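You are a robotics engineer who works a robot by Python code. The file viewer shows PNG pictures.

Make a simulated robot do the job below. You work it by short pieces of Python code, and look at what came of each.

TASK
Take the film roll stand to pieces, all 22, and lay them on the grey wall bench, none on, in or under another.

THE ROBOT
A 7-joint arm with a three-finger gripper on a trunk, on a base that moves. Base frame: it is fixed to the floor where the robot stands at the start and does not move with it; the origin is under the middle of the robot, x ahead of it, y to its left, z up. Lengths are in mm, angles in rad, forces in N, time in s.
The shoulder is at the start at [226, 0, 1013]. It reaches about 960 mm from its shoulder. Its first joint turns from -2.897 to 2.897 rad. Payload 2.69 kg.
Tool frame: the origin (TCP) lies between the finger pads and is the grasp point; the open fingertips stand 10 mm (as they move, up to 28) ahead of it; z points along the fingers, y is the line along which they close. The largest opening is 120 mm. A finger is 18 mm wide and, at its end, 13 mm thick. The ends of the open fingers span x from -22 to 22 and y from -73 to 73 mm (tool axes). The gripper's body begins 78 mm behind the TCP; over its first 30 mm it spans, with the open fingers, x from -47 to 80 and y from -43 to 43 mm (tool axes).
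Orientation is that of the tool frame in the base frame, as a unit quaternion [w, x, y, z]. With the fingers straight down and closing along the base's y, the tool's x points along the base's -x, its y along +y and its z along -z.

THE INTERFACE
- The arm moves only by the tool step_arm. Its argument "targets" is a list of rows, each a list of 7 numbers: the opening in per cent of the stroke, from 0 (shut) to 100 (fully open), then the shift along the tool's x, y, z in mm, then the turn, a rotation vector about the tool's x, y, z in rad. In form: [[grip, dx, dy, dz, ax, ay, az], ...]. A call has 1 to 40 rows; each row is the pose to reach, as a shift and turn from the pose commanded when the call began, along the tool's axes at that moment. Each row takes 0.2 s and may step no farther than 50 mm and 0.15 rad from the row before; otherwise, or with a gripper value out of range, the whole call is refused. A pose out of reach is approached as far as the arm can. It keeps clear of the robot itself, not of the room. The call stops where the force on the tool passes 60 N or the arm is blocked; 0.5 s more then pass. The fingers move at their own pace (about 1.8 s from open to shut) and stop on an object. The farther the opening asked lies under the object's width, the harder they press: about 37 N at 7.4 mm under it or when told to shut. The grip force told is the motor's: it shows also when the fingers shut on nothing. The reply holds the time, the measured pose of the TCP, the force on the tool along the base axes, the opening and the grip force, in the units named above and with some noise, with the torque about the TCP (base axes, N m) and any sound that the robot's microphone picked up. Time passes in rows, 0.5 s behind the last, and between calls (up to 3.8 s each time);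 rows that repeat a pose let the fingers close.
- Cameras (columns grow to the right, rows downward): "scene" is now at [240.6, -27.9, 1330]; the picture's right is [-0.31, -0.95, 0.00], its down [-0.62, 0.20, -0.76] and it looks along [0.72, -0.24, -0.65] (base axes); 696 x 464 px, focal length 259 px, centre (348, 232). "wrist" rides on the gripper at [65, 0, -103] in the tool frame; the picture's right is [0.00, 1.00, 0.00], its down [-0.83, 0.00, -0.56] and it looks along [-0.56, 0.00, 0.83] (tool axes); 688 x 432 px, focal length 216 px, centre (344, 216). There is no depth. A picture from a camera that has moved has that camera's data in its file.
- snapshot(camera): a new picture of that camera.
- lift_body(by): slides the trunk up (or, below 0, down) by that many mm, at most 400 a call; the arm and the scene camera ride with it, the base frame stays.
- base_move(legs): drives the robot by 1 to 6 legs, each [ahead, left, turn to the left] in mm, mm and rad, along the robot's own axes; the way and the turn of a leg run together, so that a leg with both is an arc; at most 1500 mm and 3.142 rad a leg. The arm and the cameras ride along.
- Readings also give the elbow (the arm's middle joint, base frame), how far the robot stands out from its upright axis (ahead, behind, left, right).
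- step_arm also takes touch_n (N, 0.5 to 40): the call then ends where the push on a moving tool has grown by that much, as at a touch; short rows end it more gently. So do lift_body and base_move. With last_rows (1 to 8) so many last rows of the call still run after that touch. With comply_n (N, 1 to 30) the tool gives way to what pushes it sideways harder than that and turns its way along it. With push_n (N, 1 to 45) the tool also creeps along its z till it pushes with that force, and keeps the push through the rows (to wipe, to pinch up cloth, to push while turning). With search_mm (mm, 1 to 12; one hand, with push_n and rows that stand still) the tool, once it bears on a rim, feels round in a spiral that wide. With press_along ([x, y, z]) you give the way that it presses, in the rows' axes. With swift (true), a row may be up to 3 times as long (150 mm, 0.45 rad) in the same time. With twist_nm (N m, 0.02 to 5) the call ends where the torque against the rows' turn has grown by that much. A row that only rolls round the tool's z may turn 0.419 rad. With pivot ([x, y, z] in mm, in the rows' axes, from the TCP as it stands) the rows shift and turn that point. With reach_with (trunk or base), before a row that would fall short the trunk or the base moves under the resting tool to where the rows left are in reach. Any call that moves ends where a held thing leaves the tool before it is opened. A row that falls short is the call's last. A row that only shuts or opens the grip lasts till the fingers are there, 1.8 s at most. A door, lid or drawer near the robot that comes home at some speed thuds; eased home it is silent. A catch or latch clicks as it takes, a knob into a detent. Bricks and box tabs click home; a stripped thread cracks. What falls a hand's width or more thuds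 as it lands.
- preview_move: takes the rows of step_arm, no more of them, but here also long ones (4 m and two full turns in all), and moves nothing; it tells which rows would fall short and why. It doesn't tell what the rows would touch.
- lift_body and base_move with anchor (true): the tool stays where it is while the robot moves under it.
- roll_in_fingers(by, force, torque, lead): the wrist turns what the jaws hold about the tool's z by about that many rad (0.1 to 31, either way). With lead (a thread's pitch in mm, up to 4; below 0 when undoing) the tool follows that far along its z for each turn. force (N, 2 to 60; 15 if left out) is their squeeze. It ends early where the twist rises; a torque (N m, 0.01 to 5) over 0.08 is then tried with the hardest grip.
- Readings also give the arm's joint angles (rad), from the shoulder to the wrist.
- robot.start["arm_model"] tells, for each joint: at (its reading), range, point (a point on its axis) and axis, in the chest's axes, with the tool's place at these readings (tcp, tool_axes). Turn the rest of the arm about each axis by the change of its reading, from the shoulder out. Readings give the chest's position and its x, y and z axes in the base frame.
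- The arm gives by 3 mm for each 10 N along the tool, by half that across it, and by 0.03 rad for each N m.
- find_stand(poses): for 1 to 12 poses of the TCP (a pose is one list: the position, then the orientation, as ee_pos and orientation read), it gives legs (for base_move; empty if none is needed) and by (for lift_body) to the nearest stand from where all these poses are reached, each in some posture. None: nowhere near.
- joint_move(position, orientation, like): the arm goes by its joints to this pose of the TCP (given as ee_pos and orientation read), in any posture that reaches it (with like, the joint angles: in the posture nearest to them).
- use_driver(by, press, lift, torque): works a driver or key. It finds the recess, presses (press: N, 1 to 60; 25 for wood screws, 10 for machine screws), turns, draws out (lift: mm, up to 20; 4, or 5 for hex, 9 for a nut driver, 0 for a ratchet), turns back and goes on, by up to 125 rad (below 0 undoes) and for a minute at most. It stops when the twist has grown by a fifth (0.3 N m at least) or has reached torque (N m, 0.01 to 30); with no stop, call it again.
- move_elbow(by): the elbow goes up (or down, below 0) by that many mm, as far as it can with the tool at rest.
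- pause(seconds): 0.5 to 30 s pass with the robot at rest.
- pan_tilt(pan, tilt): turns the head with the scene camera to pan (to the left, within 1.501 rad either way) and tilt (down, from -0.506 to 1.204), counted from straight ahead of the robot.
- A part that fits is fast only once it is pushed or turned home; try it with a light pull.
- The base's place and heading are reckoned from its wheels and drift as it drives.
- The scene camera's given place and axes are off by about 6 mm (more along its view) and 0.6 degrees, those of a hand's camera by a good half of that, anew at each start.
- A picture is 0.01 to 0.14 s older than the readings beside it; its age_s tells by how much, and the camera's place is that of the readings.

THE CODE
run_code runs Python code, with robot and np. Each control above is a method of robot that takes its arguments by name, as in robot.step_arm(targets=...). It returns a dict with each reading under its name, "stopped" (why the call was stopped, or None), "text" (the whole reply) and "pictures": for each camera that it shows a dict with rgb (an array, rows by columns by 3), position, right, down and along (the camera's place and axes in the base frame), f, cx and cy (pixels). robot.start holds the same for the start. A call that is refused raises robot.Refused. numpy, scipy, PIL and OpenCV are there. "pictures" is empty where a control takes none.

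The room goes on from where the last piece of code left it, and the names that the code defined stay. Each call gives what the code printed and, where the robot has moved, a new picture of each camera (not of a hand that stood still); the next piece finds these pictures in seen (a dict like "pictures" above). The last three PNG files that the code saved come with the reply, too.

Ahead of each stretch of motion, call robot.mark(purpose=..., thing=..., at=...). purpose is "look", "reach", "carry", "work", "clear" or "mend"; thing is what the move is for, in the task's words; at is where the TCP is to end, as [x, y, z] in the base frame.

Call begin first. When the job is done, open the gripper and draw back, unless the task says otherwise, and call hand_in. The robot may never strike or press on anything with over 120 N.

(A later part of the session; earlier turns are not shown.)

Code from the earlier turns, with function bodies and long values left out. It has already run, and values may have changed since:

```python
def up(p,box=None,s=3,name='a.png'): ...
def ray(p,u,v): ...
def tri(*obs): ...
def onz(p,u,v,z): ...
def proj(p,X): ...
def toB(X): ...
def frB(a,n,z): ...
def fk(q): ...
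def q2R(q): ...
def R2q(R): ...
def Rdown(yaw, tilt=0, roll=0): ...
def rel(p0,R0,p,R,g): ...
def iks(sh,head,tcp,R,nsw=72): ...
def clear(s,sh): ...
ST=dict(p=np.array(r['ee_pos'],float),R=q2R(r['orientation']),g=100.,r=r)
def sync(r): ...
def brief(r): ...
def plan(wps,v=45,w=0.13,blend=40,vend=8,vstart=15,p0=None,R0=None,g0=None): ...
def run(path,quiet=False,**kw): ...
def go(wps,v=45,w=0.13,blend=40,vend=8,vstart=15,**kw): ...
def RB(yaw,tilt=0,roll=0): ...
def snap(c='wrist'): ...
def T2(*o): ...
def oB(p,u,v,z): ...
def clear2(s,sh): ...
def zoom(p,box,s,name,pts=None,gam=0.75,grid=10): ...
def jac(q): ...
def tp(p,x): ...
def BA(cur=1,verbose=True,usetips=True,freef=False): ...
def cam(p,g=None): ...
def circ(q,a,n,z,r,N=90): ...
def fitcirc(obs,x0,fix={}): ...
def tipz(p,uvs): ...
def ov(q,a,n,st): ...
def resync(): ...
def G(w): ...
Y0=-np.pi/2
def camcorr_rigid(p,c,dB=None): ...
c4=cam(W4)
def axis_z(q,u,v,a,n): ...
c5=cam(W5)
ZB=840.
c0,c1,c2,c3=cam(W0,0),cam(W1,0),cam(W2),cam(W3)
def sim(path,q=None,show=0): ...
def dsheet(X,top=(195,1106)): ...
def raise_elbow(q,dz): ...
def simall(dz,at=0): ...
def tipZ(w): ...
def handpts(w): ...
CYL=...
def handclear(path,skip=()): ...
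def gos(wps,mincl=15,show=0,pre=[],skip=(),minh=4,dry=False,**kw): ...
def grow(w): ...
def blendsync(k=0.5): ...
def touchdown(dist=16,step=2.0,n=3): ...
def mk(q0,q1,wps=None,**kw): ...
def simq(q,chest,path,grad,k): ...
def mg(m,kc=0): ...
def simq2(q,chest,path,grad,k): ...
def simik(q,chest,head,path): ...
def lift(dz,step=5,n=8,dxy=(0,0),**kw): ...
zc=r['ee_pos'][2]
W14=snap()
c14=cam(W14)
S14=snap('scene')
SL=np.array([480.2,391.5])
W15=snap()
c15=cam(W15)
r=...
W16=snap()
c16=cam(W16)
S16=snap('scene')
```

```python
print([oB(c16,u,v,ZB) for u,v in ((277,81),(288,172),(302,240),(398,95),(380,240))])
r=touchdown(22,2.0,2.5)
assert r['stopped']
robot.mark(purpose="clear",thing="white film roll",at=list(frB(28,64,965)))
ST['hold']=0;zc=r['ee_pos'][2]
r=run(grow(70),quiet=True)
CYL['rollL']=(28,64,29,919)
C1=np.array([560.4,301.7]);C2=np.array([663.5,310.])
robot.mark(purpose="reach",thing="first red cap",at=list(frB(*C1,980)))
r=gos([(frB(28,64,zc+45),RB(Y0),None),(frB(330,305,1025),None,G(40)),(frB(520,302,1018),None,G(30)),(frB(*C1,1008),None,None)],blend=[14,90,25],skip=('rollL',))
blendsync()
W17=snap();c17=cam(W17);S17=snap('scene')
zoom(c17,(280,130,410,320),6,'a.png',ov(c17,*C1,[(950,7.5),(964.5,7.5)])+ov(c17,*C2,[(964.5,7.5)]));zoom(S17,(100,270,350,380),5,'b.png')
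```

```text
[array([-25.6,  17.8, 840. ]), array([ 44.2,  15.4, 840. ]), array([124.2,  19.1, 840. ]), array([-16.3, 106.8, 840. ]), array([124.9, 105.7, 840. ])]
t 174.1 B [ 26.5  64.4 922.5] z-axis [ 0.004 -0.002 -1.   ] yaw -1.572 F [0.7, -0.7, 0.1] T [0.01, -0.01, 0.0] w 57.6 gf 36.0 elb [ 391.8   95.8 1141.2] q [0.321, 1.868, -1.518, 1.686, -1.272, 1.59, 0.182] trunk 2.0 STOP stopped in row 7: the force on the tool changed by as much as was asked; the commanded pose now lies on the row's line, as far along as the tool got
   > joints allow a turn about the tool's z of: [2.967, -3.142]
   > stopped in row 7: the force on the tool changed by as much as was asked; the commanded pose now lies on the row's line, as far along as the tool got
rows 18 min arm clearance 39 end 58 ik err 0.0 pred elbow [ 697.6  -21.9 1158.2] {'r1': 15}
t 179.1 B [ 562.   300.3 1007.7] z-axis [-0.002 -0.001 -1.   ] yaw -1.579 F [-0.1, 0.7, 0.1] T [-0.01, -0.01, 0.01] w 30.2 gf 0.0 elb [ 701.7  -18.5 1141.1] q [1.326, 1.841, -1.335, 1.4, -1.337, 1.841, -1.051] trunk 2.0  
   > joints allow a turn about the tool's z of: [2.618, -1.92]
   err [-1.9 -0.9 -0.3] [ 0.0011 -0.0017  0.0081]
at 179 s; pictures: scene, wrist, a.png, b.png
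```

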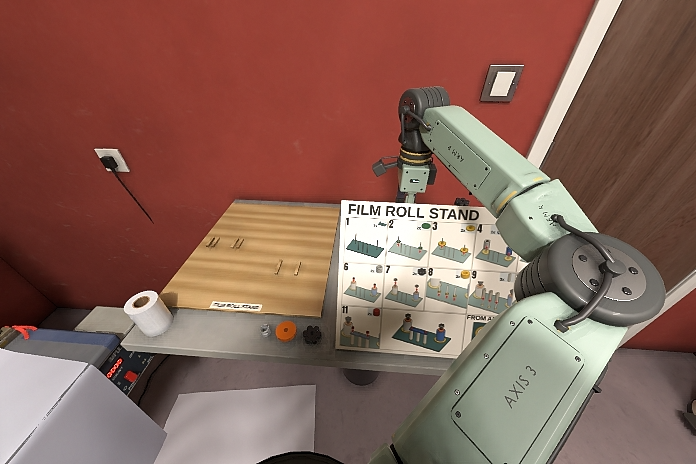

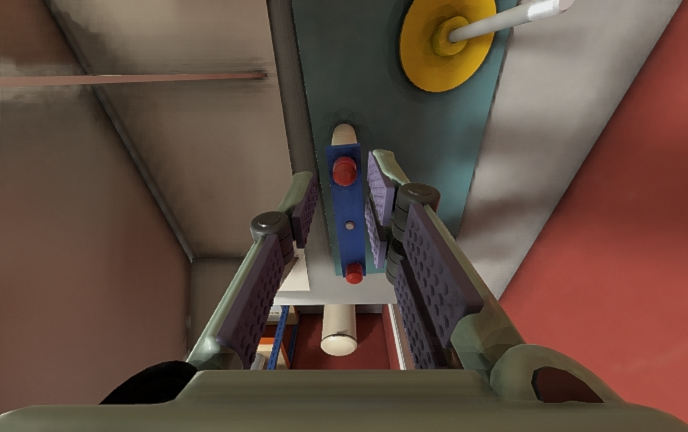

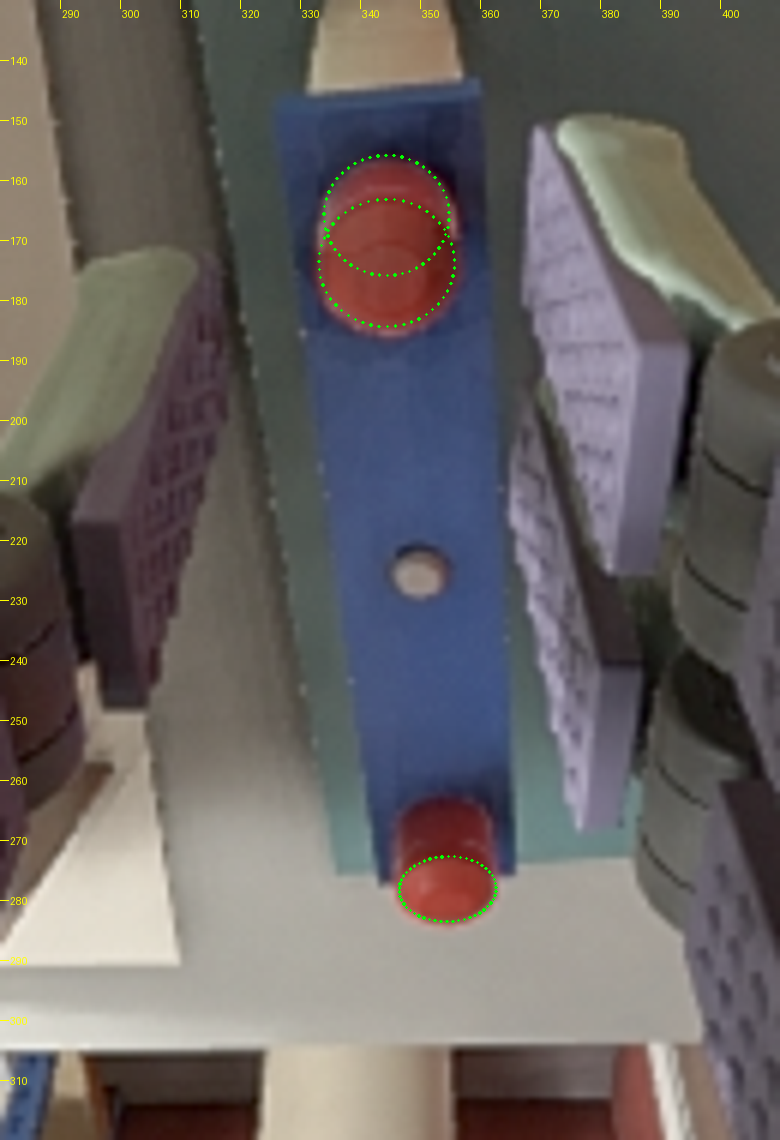

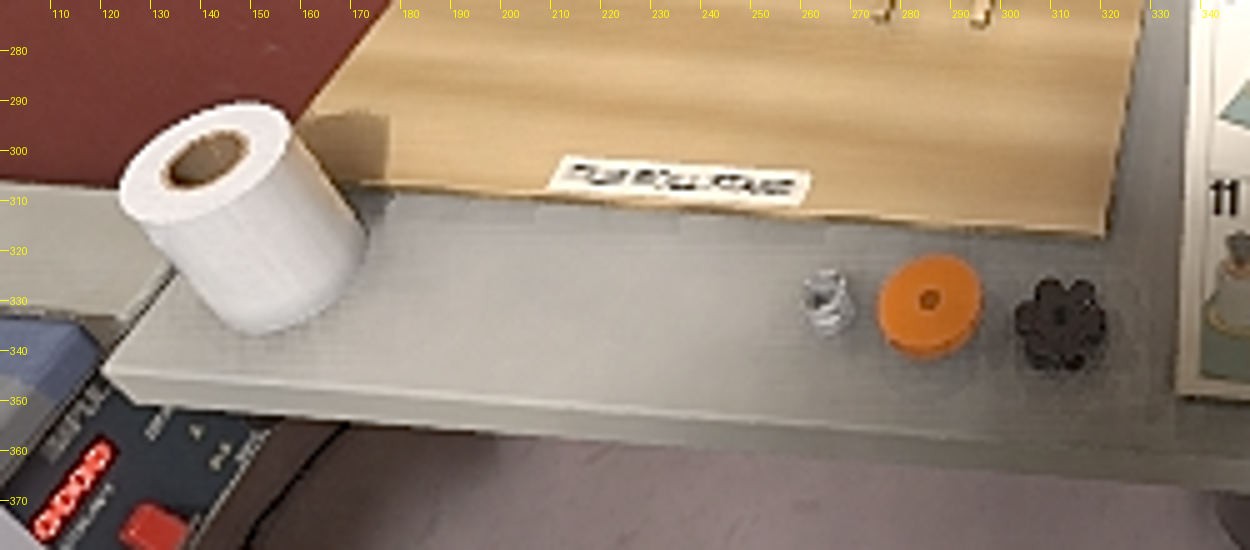

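```python
C1=np.array([561,302.1])
r=gos([(frB(*C1,980.5),RB(Y0),G(28))],skip=('r1',),vend=10)
r=run(grow(6));ST['hold']=16
W18=snap();c18=cam(W18)
robot.mark(purpose="work",thing="first red cap",at=list(frB(*C1,1000)))
r=lift(6,step=1.5,n=9)
W19=snap();c19=cam(W19)
zoom(c18,(280,110,410,320),5,'a.png');zoom(c19,(280,110,410,320),5,'b.png')
```

```text
rows 2 min arm clearance 31 end 31 ik err 0.0 pred elbow [ 705.2  -19.1 1133. ] {'r2': 19}
t 180.2 B [559.2 301.2 980.9] z-axis [-0.001  0.002 -1.   ] yaw -1.572 F [0.4, -0.5, -0.8] T [0.0, 0.03, 0.03] w 27.8 gf 0.0 elb [ 703.7  -21.2 1133.6] q [1.344, 1.845, -1.403, 1.436, -1.314, 1.768, -1.052] trunk 2.0  
   > joints allow a turn about the tool's z of: [2.269, -1.92]
   err [-0.2  2.1  0.4] [0.0017 0.0011 0.0008]
t 181.2 B [559.2 301.6 981. ] z-axis [-0.003  0.001 -1.   ] yaw -1.569 F [0.4, -0.3, 0.6] T [0.05, 0.05, 0.04] w 15.5 gf 28.7 elb [ 703.6  -20.  1137. ] q [1.34, 1.845, -1.403, 1.435, -1.314, 1.768, -1.054] trunk 2.0  
   > mean force: [0.59, -0.22, -0.08]
   > joints allow a turn about the tool's z of: [2.269, -1.92]
   err [0.2 1.9 0.5] [ 0.0028 -0.0005 -0.0019]
t 182.3 B [559.5 302.6 986. ] z-axis [-0.001  0.002 -1.   ] yaw -1.572 F [-2.4, 2.9, -0.2] T [0.09, 0.09, 0.02] w 15.5 gf 29.5 elb [ 702.7  -20.9 1138. ] q [1.337, 1.852, -1.4, 1.419, -1.309, 1.777, -1.061] trunk 2.0  
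   > joints allow a turn about the tool's z of: [2.269, -1.92]
   > heard: pop
   err [ 1.   1.2 -0.5] [0.0017 0.0011 0.0008]
at 182 s; pictures: scene, wrist, a.png, b.png
```

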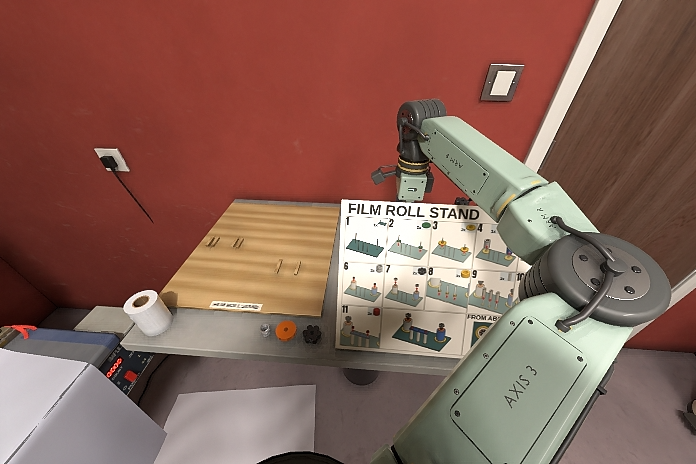

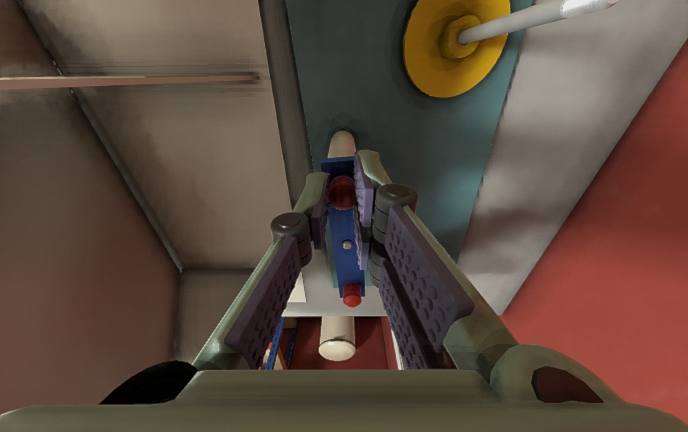

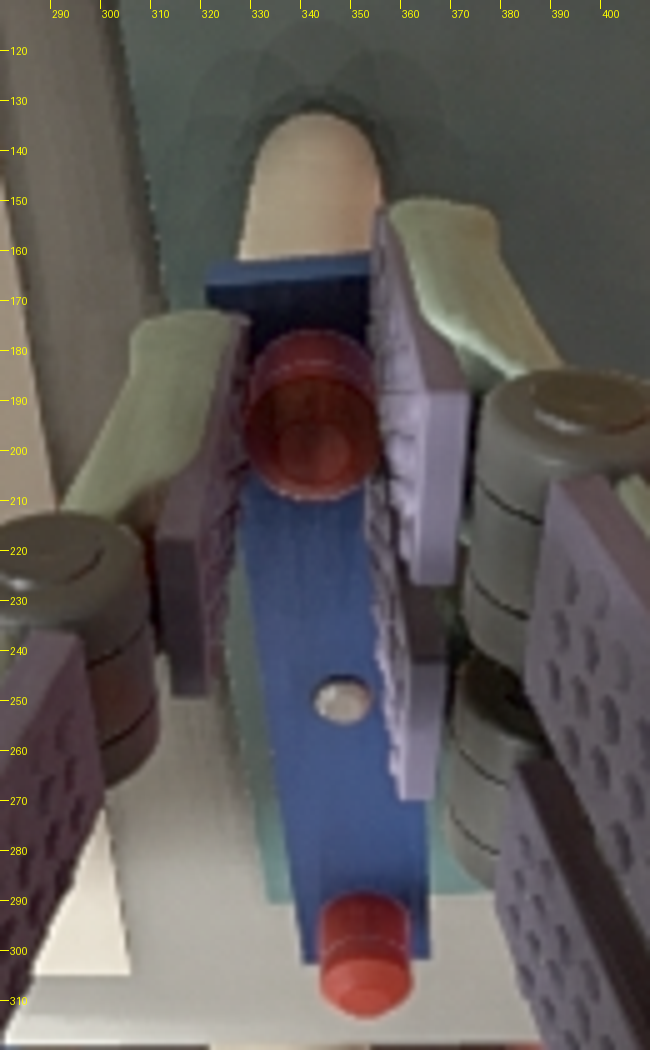

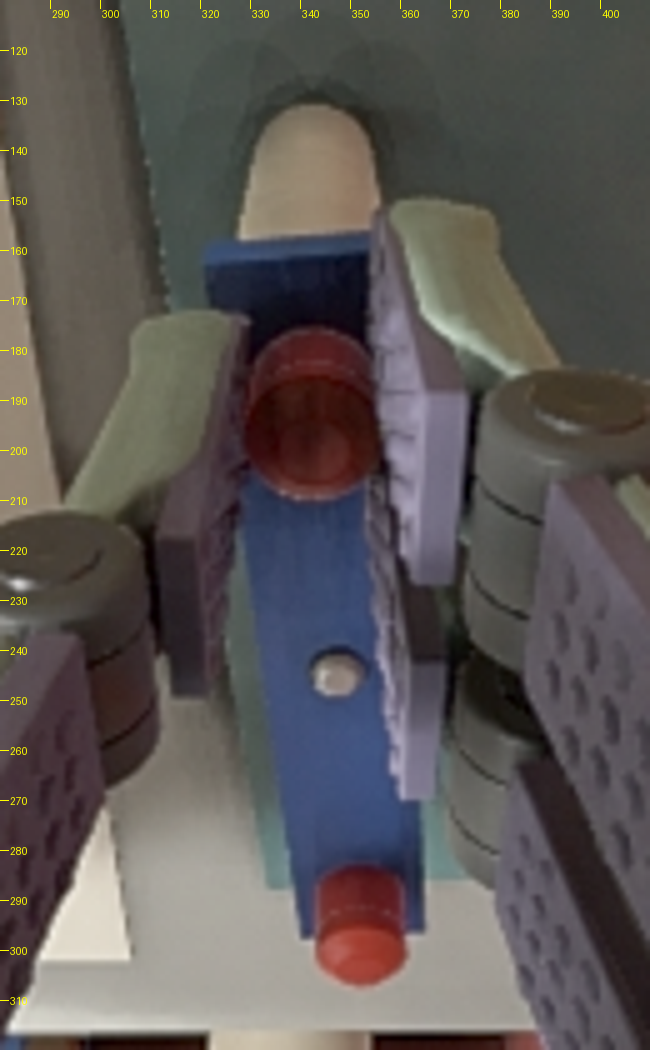

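```python
robot.mark(purpose="carry",thing="first red cap",at=list(frB(212,42,871)))
r=lift(14,step=4.7,n=10,dxy=(0,-0.5))
assert not r['stopped'] and r['gripper_width']>13
blendsync()
r=gos([(frB(560,302,1016),RB(Y0),None),(frB(320,300,1012),None,None),(frB(214,52,930),None,None),(frB(212,42,882),None,None)],blend=[9,80,30],skip=('r1',))
blendsync();W20=snap();c20=cam(W20)
zoom(c20,(260,110,430,290),6,'a.png',ov(c20,212,42,[(840,8)]))
r=touchdown(20,2.0,2.5)
```

```text
t 183.3 B [ 560.6  301.3 1000.4] z-axis [ 0.  0. -1.] yaw -1.572 F [-0.2, 0.4, -0.6] T [-0.02, 0.02, 0.0] w 15.5 gf 29.1 elb [ 700.9  -18.  1147.7] q [1.33, 1.871, -1.386, 1.4, -1.299, 1.794, -1.066] trunk 2.0  
   > joints allow a turn about the tool's z of: [2.094, -1.92]
   err [-0.1  0.5 -0.1] [-0.     -0.      0.0008]
rows 16 min arm clearance 49 end 49 ik err 0.0 pred elbow [ 571.4   72.7 1144. ] {'springL': 26}
t 187.1 B [211.4  39.4 884.2] z-axis [ 0.  0. -1.] yaw -1.572 F [-0.3, -0.2, -0.1] T [0.01, 0.02, -0.01] w 15.5 gf 29.3 elb [ 571.1   73.1 1145.6] q [0.869, 1.868, -1.461, 2.248, -1.271, 1.468, 0.185] trunk 2.0  
   > joints allow a turn about the tool's z of: [2.793, -3.142]
   err [-2.2  1.5  2.2] [0.     0.     0.0008]
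t 189.4 B [211.   41.5 867.4] z-axis [ 0.  0. -1.] yaw -1.572 F [-0.6, 0.3, -0.1] T [-0.02, 0.01, -0.01] w 15.5 gf 29.2 elb [ 570.4   78.7 1140.1] q [0.862, 1.852, -1.499, 2.255, -1.307, 1.447, 0.192] trunk 1.0 STOP stopped in row 9: the force on the tool changed by as much as was asked; the commanded pose now lies on the row's line, as far along as the tool got
   > joints allow a turn about the tool's z of: [2.793, -3.142]
   > stopped in row 9: the force on the tool changed by as much as was asked; the commanded pose now lies on the row's line, as far along as the tool got
at 189 s; pictures: scene, wrist, a.png
```

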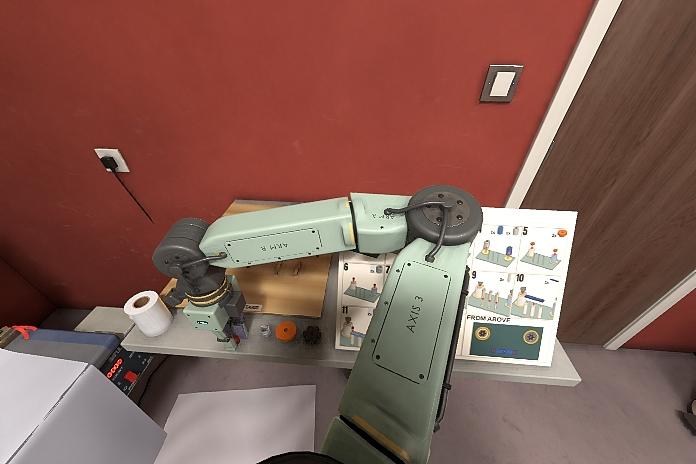

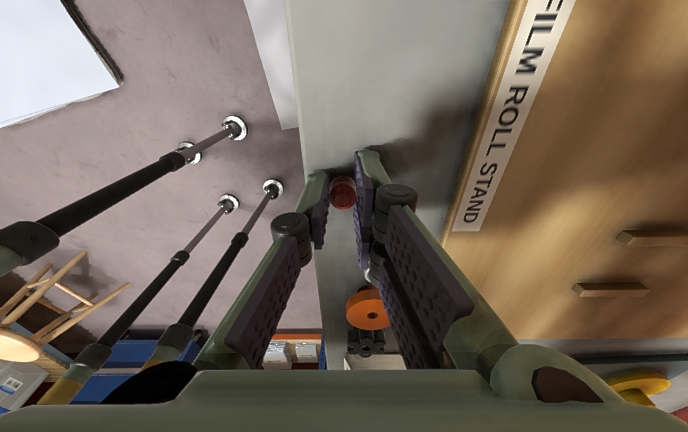

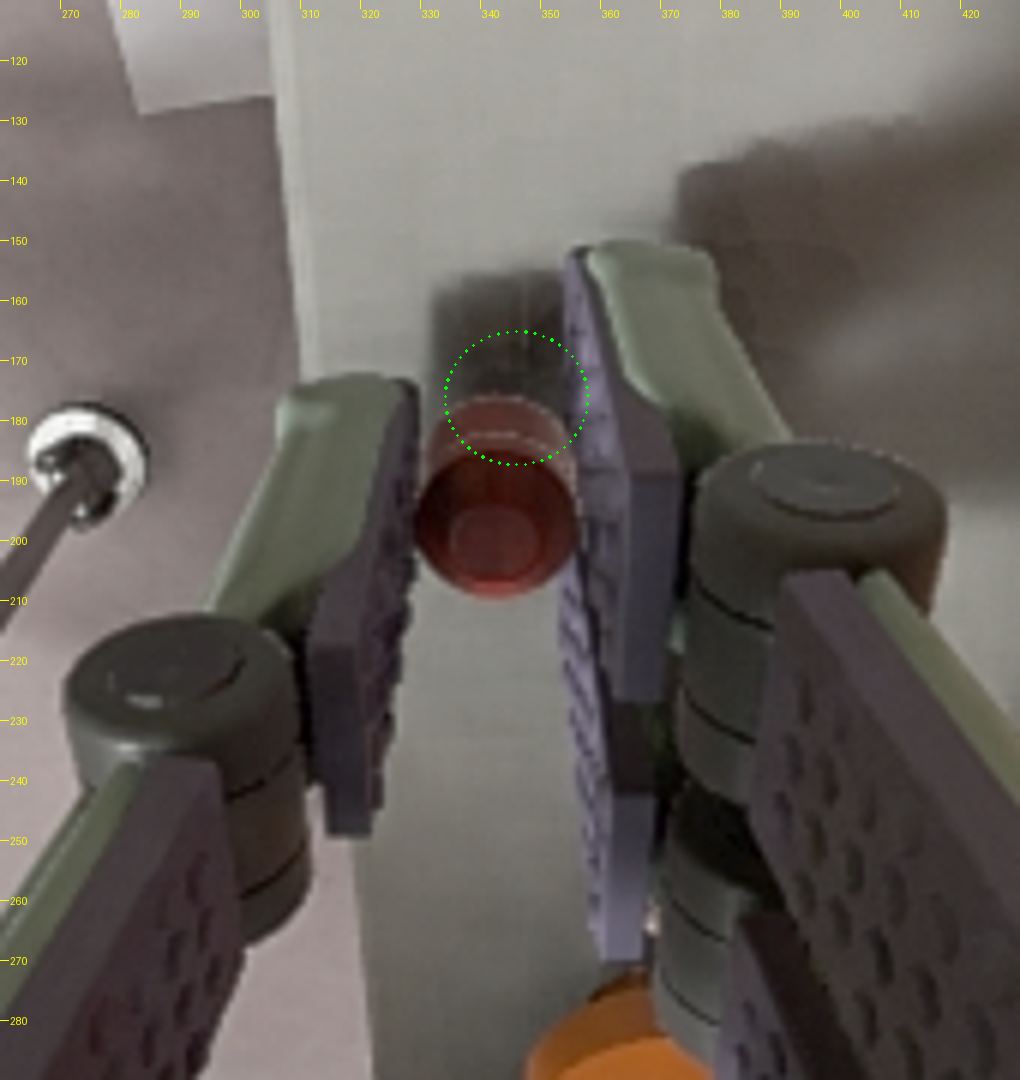

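```python
robot.mark(purpose="clear",thing="first red cap",at=list(frB(212,42,900)))
ST['hold']=0;zc=r['ee_pos'][2]
r=run(grow(27),quiet=True)
CYL['cap1']=(211,41.5,8,855);CYL['r1']=(561,302,12,962)
robot.mark(purpose="reach",thing="second red cap",at=list(frB(*C2,981)))
r=gos([(frB(212,42,zc+34),RB(Y0),None),(frB(325,305,1022),None,G(28)),(frB(625,308,1018),None,None),(frB(*C2,1004),None,None)],blend=[14,80,25],skip=('cap1',))
blendsync()
W21=snap();c21=cam(W21);S21=snap('scene')
zoom(c21,(280,50,410,230),6,'a.png',ov(c21,*C2,[(952,7.8),(965,7.8)]));zoom(S21,(100,270,350,380),5,'b.png')
```

```text
rows 18 min arm clearance 45 end 56 ik err 0.0 pred elbow [ 711.8  -38.5 1155.5] {'r1': 28, 'r3': 11, 'springL': 26}
t 194.3 B [ 666.3  311.3 1002.4] z-axis [ 0.002  0.004 -1.   ] yaw -1.57 F [0.9, 0.9, -0.3] T [0.0, 0.0, 0.0] w 27.0 gf 0.2 elb [ 716.1  -34.  1136.9] q [1.384, 1.838, -1.384, 1.194, -1.381, 1.838, -1.335] trunk 1.0  
   > joints allow a turn about the tool's z of: [3.665, -1.571]
   err [ 0.1 -3.1 -1.6] [-0.0006  0.0044 -0.0008]
at 194 s; pictures: scene, wrist, a.png, b.png
```

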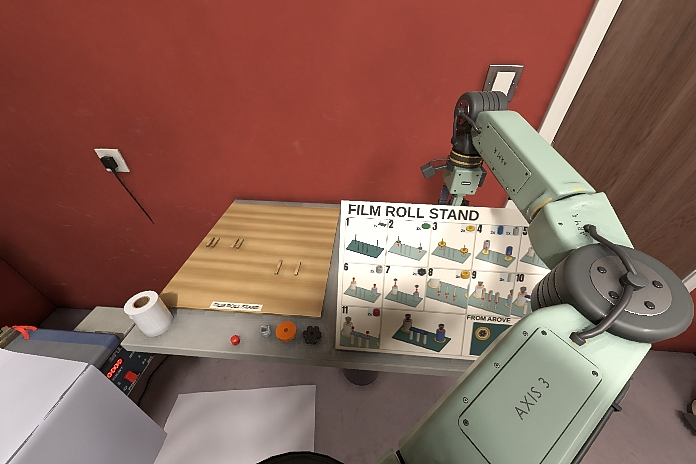

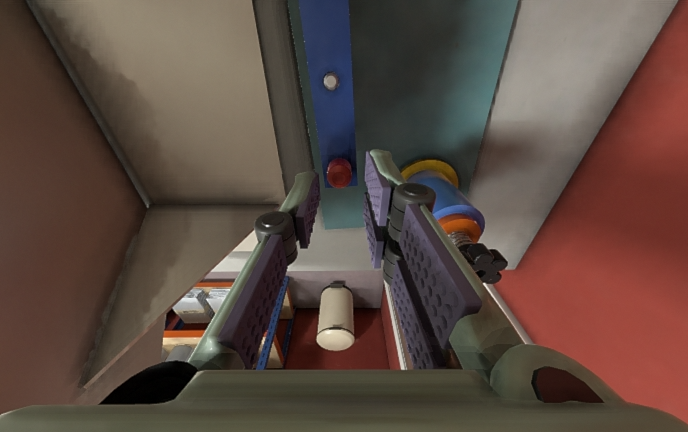

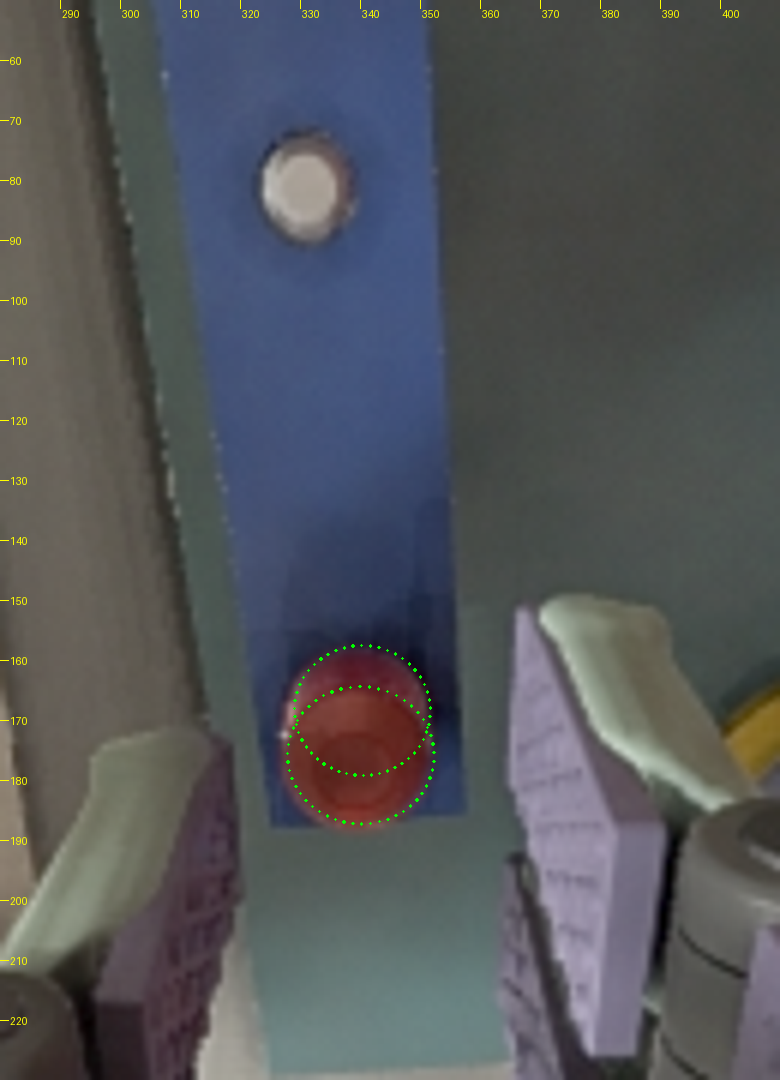

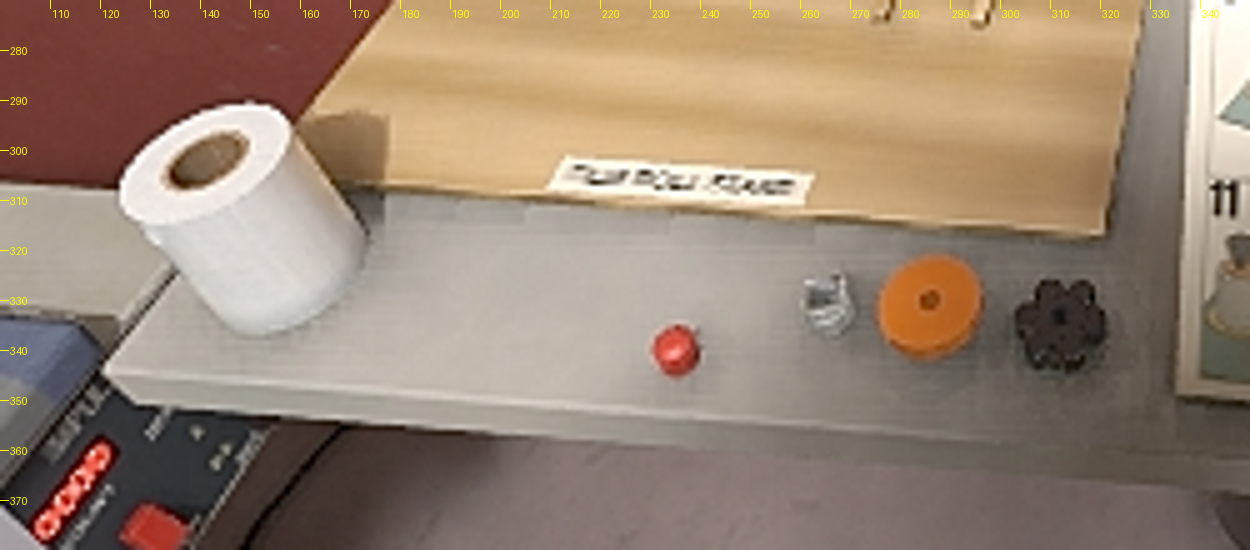

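```python
C2=np.array([664.0,309.5])
r=gos([(frB(*C2,982.5),RB(Y0),G(27))],skip=('r3',),vend=10)
r=run(grow(6));ST['hold']=16
robot.mark(purpose="work",thing="second red cap",at=list(frB(*C2,1002)))
p0=ST['p'].copy();r=run([(p0+[0,0,z],ST['R'],ST['g']) for z in (1.5,3,4.5,6.5,10,15,20)],touch_n=12)
assert not r['stopped'] and r['gripper_width']>13
W22=snap();c22=cam(W22);zoom(c22,(280,50,410,230),6,'b.png')
blendsync()
robot.mark(purpose="carry",thing="second red cap",at=list(frB(231,74,870)))
r=gos([(frB(*C2,1020),RB(Y0),None),(frB(320,303,1015),None,None),(frB(232,80,930),None,None),(frB(231,73,882),None,None)],blend=[9,80,30],skip=('r3',))
blendsync();W23=snap();c23=cam(W23)
zoom(c23,(240,70,430,290),5,'a.png',ov(c23,231,73,[(840,8)]))
```

```text
rows 2 min arm clearance 33 end 33 ik err 0.0 pred elbow [ 720.   -37.7 1133.3] {'r2': 22}
t 195.0 B [663.5 310.5 982.5] z-axis [ 0.002  0.001 -1.   ] yaw -1.57 F [0.8, -0.7, -0.9] T [0.0, -0.01, -0.04] w 27.0 gf 0.1 elb [ 720.3  -32.  1127.8] q [1.403, 1.812, -1.396, 1.246, -1.391, 1.808, -1.309] trunk 1.0  
   > joints allow a turn about the tool's z of: [4.014, -1.571]
   err [1.1 0.1 0. ] [-0.0011  0.0017 -0.0008]
t 195.9 B [663.4 310.4 982.4] z-axis [ 0.001  0.003 -1.   ] yaw -1.567 F [-0.3, 0.5, 0.4] T [0.04, 0.02, 0.0] w 15.0 gf 29.0 elb [ 719.2  -33.5 1128. ] q [1.401, 1.81, -1.396, 1.244, -1.391, 1.81, -1.311] trunk 1.0  
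   > mean force: [0.27, 0.22, 0.03]
   > joints allow a turn about the tool's z of: [4.014, -1.571]
   err [ 1.1  0.2 -0.1] [ 0.0005  0.0028 -0.0036]
t 197.7 B [ 663.   310.6 1001.5] z-axis [ 0.002  0.001 -1.   ] yaw -1.567 F [0.6, -0.4, 0.0] T [-0.03, 0.01, 0.0] w 15.0 gf 28.4 elb [ 714.1  -32.1 1136.4] q [1.386, 1.838, -1.384, 1.208, -1.379, 1.836, -1.323] trunk 1.0  
   > joints allow a turn about the tool's z of: [3.665, -1.571]
   > heard: pop
   err [ 1.4  0.6 -1. ] [-0.0011  0.0017 -0.0036]
rows 17 min arm clearance 50 end 55 ik err 0.0 pred elbow [ 591.8   64.8 1142. ] {'r1': 28, 'springL': 13, 'cap1': 8}
t 201.6 B [230.9  73.4 881.1] z-axis [-0.001 -0.003 -1.   ] yaw -1.57 F [-0.1, -0.1, 0.2] T [-0.01, -0.01, 0.03] w 15.0 gf 28.0 elb [ 590.2   66.9 1138.9] q [0.927, 1.855, -1.477, 2.192, -1.286, 1.485, 0.072] trunk 1.0  
   > joints allow a turn about the tool's z of: [2.967, -3.142]
   err [ 0.5 -0.  -0.9] [-0.0005 -0.0028 -0.0008]
at 202 s; pictures: scene, wrist, b.png, a.png
```

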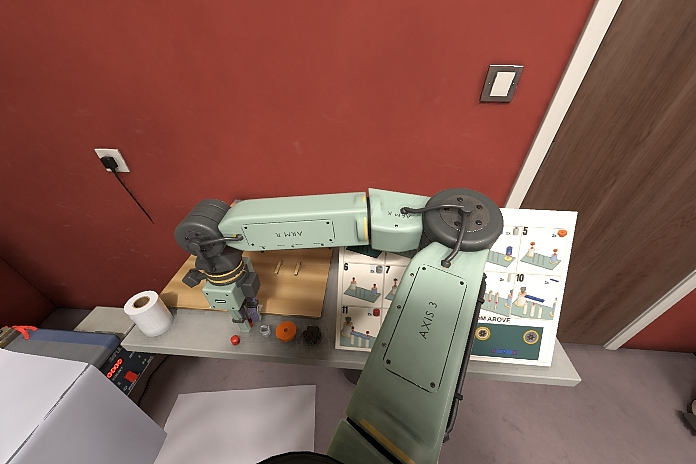

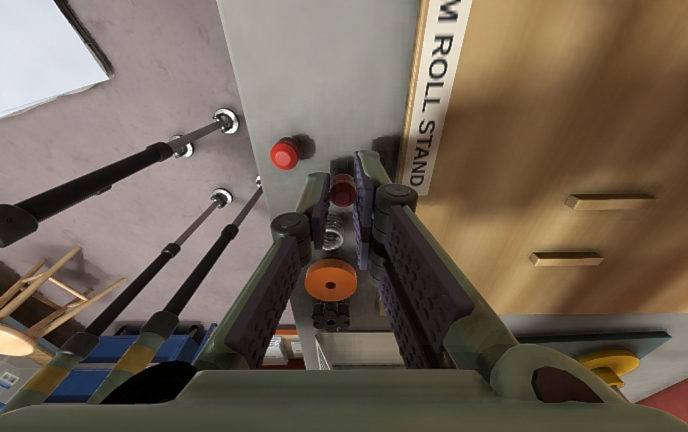

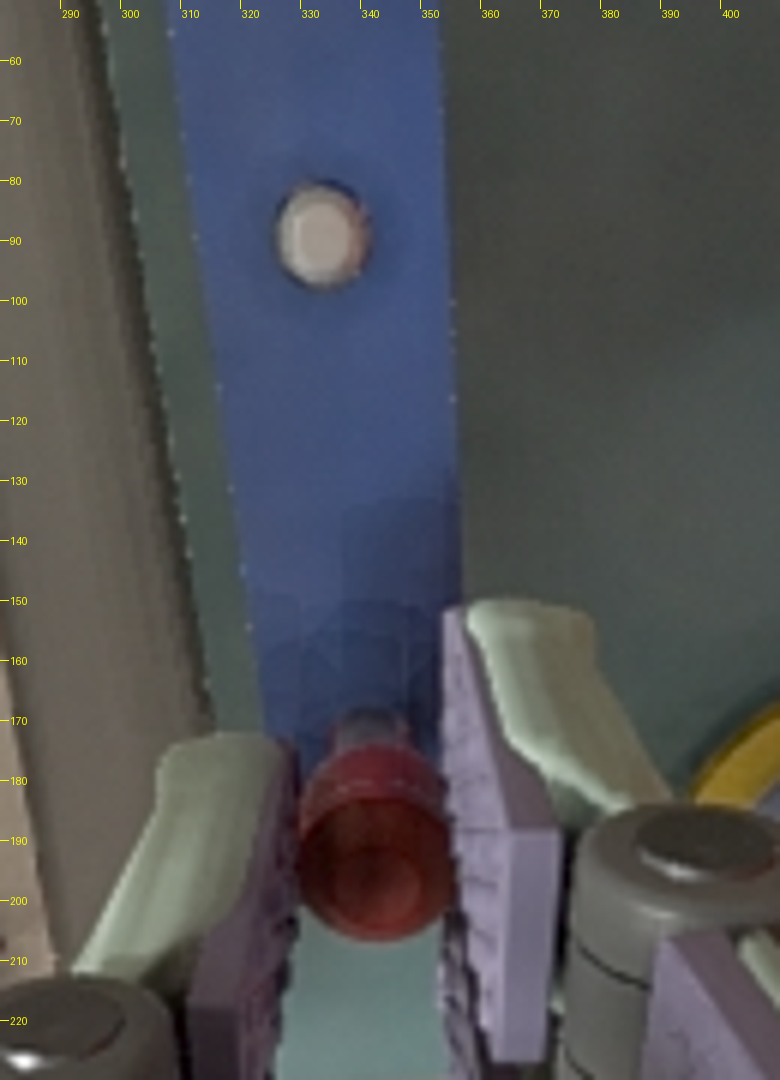

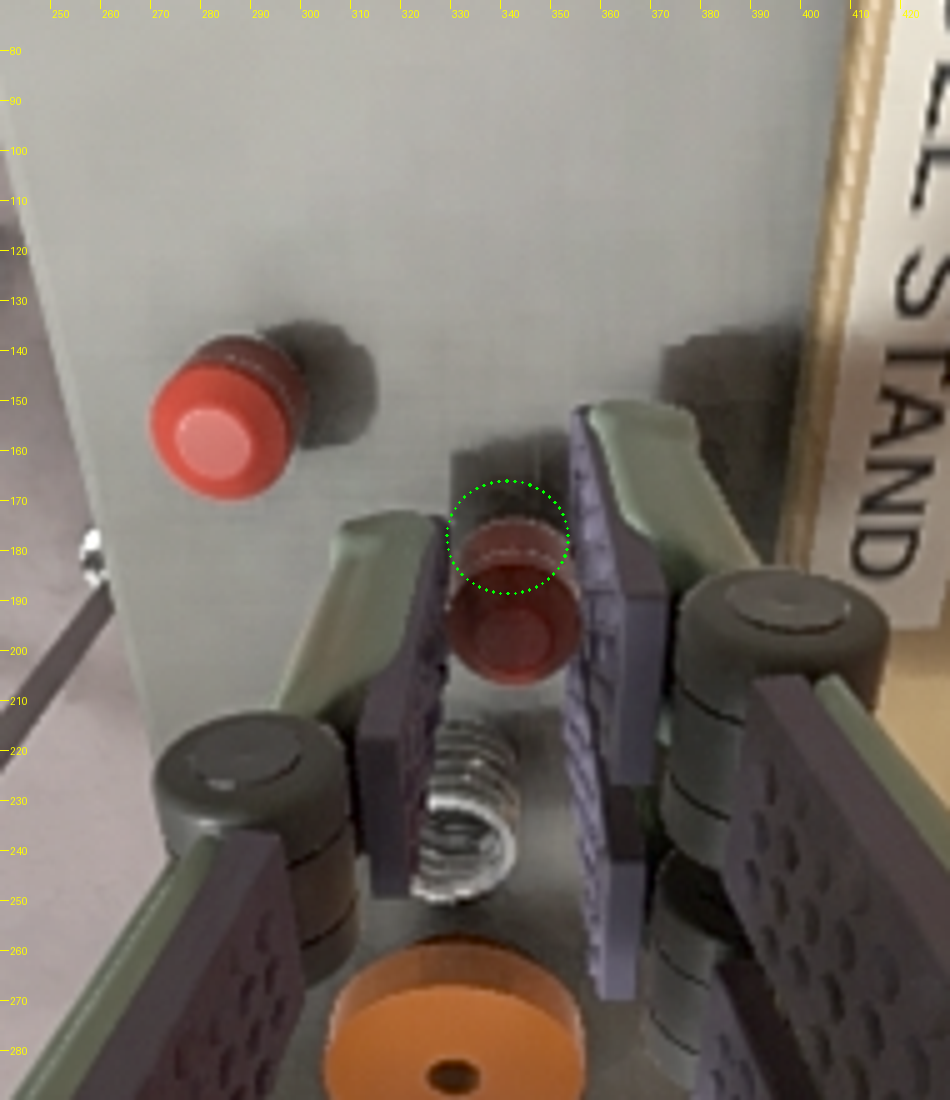

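```python
r=touchdown(18,2.0,2.5)
assert r['stopped']
robot.mark(purpose="clear",thing="second red cap",at=list(frB(231,73,902)))
ST['hold']=0;zc=r['ee_pos'][2]
r=run(grow(24),quiet=True)
CYL['cap2']=(231,73,8,855);CYL['r3']=(664,309.5,12,962)
BM=np.array([612.5,305.8]);YBar=Y0+np.radians(4.1)
robot.mark(purpose="reach",thing="blue bar",at=list(frB(*BM,974)))
r=gos([(frB(231,73,zc+36),RB(Y0),None),(frB(325,305,1022),None,G(35)),(frB(580,304,1015),RB(YBar),None),(frB(*BM,1000),None,None)],blend=[14,80,22],skip=('cap2',))
blendsync()
W24=snap();c24=cam(W24);S24=snap('scene')
zoom(c24,(280,20,410,300),5,'a.png',ov(c24,*C2,[(951.5,4)])+ov(c24,*C1,[(951.5,4)])+ov(c24,*BM,[(951.5,4)]));zoom(S24,(100,270,350,380),5,'b.png')
```

```text
t 203.6 B [230.5  74.5 869.5] z-axis [-0.001 -0.003 -1.   ] yaw -1.57 F [0.5, 0.0, 0.6] T [-0.01, 0.05, -0.02] w 15.0 gf 29.2 elb [ 589.9   70.9 1135.1] q [0.923, 1.843, -1.504, 2.201, -1.311, 1.468, 0.079] trunk 1.0 STOP stopped in row 8: the force on the tool changed by as much as was asked; the commanded pose now lies on the row's line, as far along as the tool got
   > joints allow a turn about the tool's z of: [2.967, -3.142]
   > stopped in row 8: the force on the tool changed by as much as was asked; the commanded pose now lies on the row's line, as far along as the tool got
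rows 16 min arm clearance 43 end 52 ik err 0.0 pred elbow [ 708.5  -33.2 1153.8] {'r1': 20, 'r2': 20, 'r3': 24, 'springL': 16, 'cap1': 9}
t 208.1 B [ 611.3  305.8 1001.1] z-axis [-0.001  0.002 -1.   ] yaw -1.498 F [0.7, -0.5, 0.0] T [-0.02, 0.03, 0.0] w 35.2 gf 0.1 elb [ 710.9  -27.7 1134.7] q [1.368, 1.84, -1.37, 1.319, -1.353, 1.826, -1.257] trunk 1.0  
   > joints allow a turn about the tool's z of: [2.967, -1.745]
   err [0.4 1.1 1.1] [ 0.0016  0.0012 -0.0008]
at 208 s; pictures: scene, wrist, a.png, b.png
```

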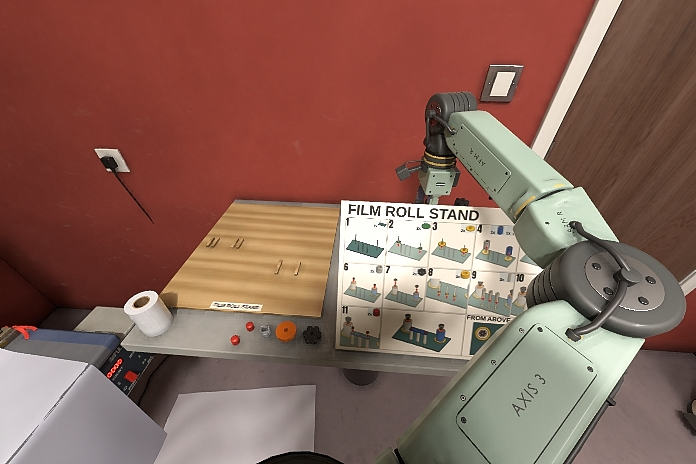

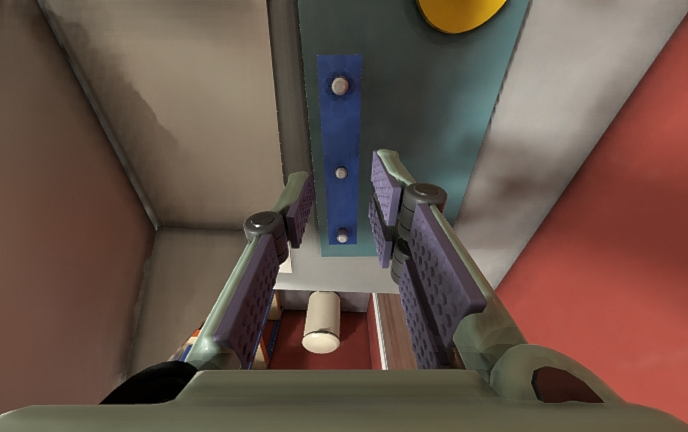

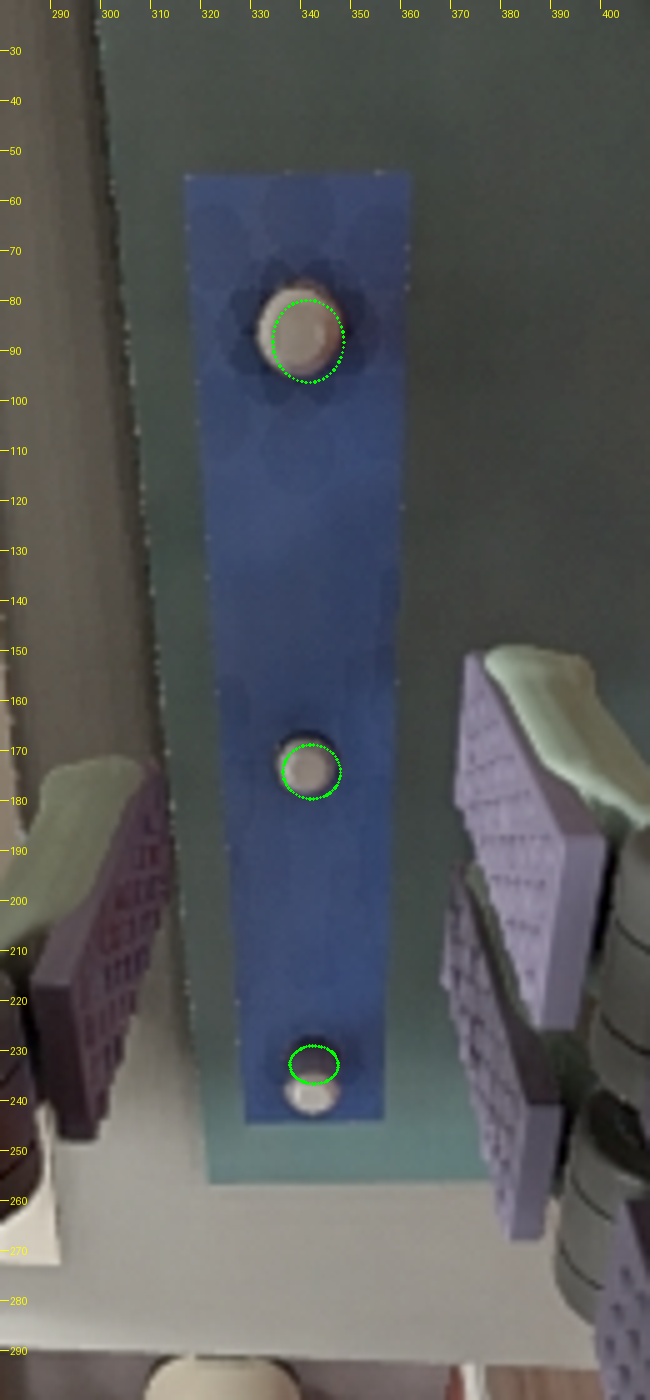

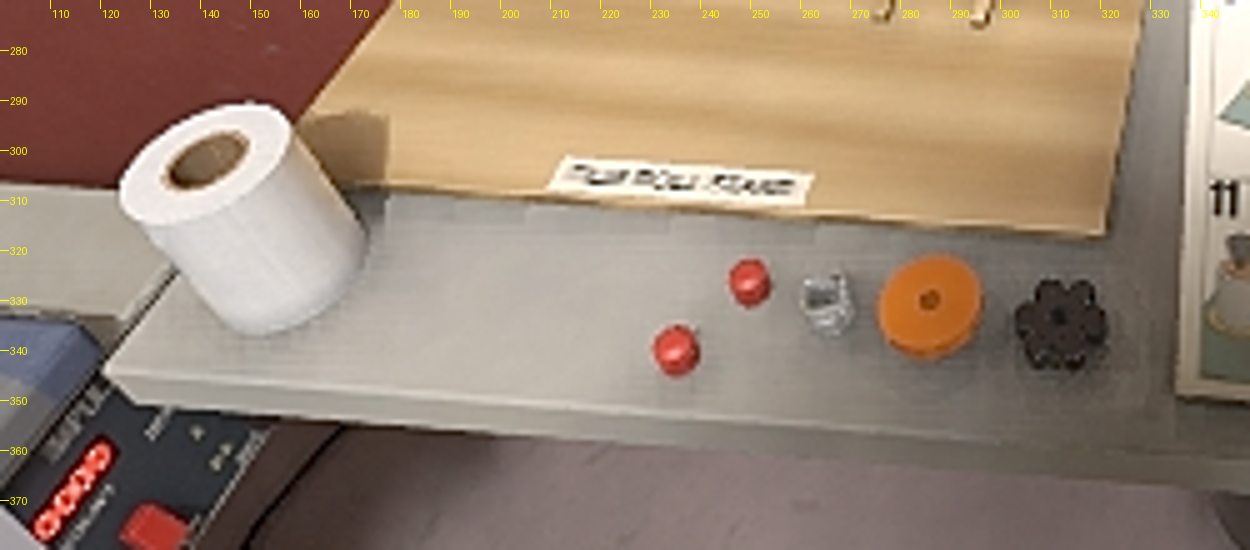

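```python
print(T2((c24,329,244.5),(c21,325,188),(c17,343,277.5)))
print(T2((c24,356.6,244),(c21,357.7,185.6),(c17,365.7,275.7),(c3,306,294.4),(c4,286.4,330.3)))
print(T2((c24,362.3,54.3),(c5,214.8,39.4),(c3,289,229.5)))
print('pin2',T2((c24,341.2,173.5),(c21,330.2,81.2),(c17,349.6,225.7),(c5,76,33)))
print([oB(c24,u,v,951.5) for u,v in ((317,54.8),(362.3,54.3),(329,244.5),(356.6,244))])
zoom(c4,(240,225,310,345),12,'a.png',[proj(c4,frB(613,305.8+11.5,z)) for z in (952,948,944,940)]+[proj(c4,frB(675,310.3+11.5,z)) for z in (952,948,944,940)],gam=0.6)
zoom(c15,(190,240,300,372),10,'b.png',gam=0.6)
```

```text
(array([678.9, 298.6, 950.2]), [0.4, 0.2, 0.4])
(array([677.2, 322.4, 950. ]), [0.6, 0.0, 0.4, 0.9, 0.1])
(array([544.6, 313.2, 950.7]), [1.2, 2.5, 2.7])
pin2 (array([612. , 305.2, 952.3]), [0.5, 0.3, 0.4, 0.3])
[array([546.7, 288.2, 951.5]), array([544.9, 311.9, 951.5]), array([677.3, 298.5, 951.5]), array([675.1, 322. , 951.5])]
at 208 s; pictures: a.png, b.png
```

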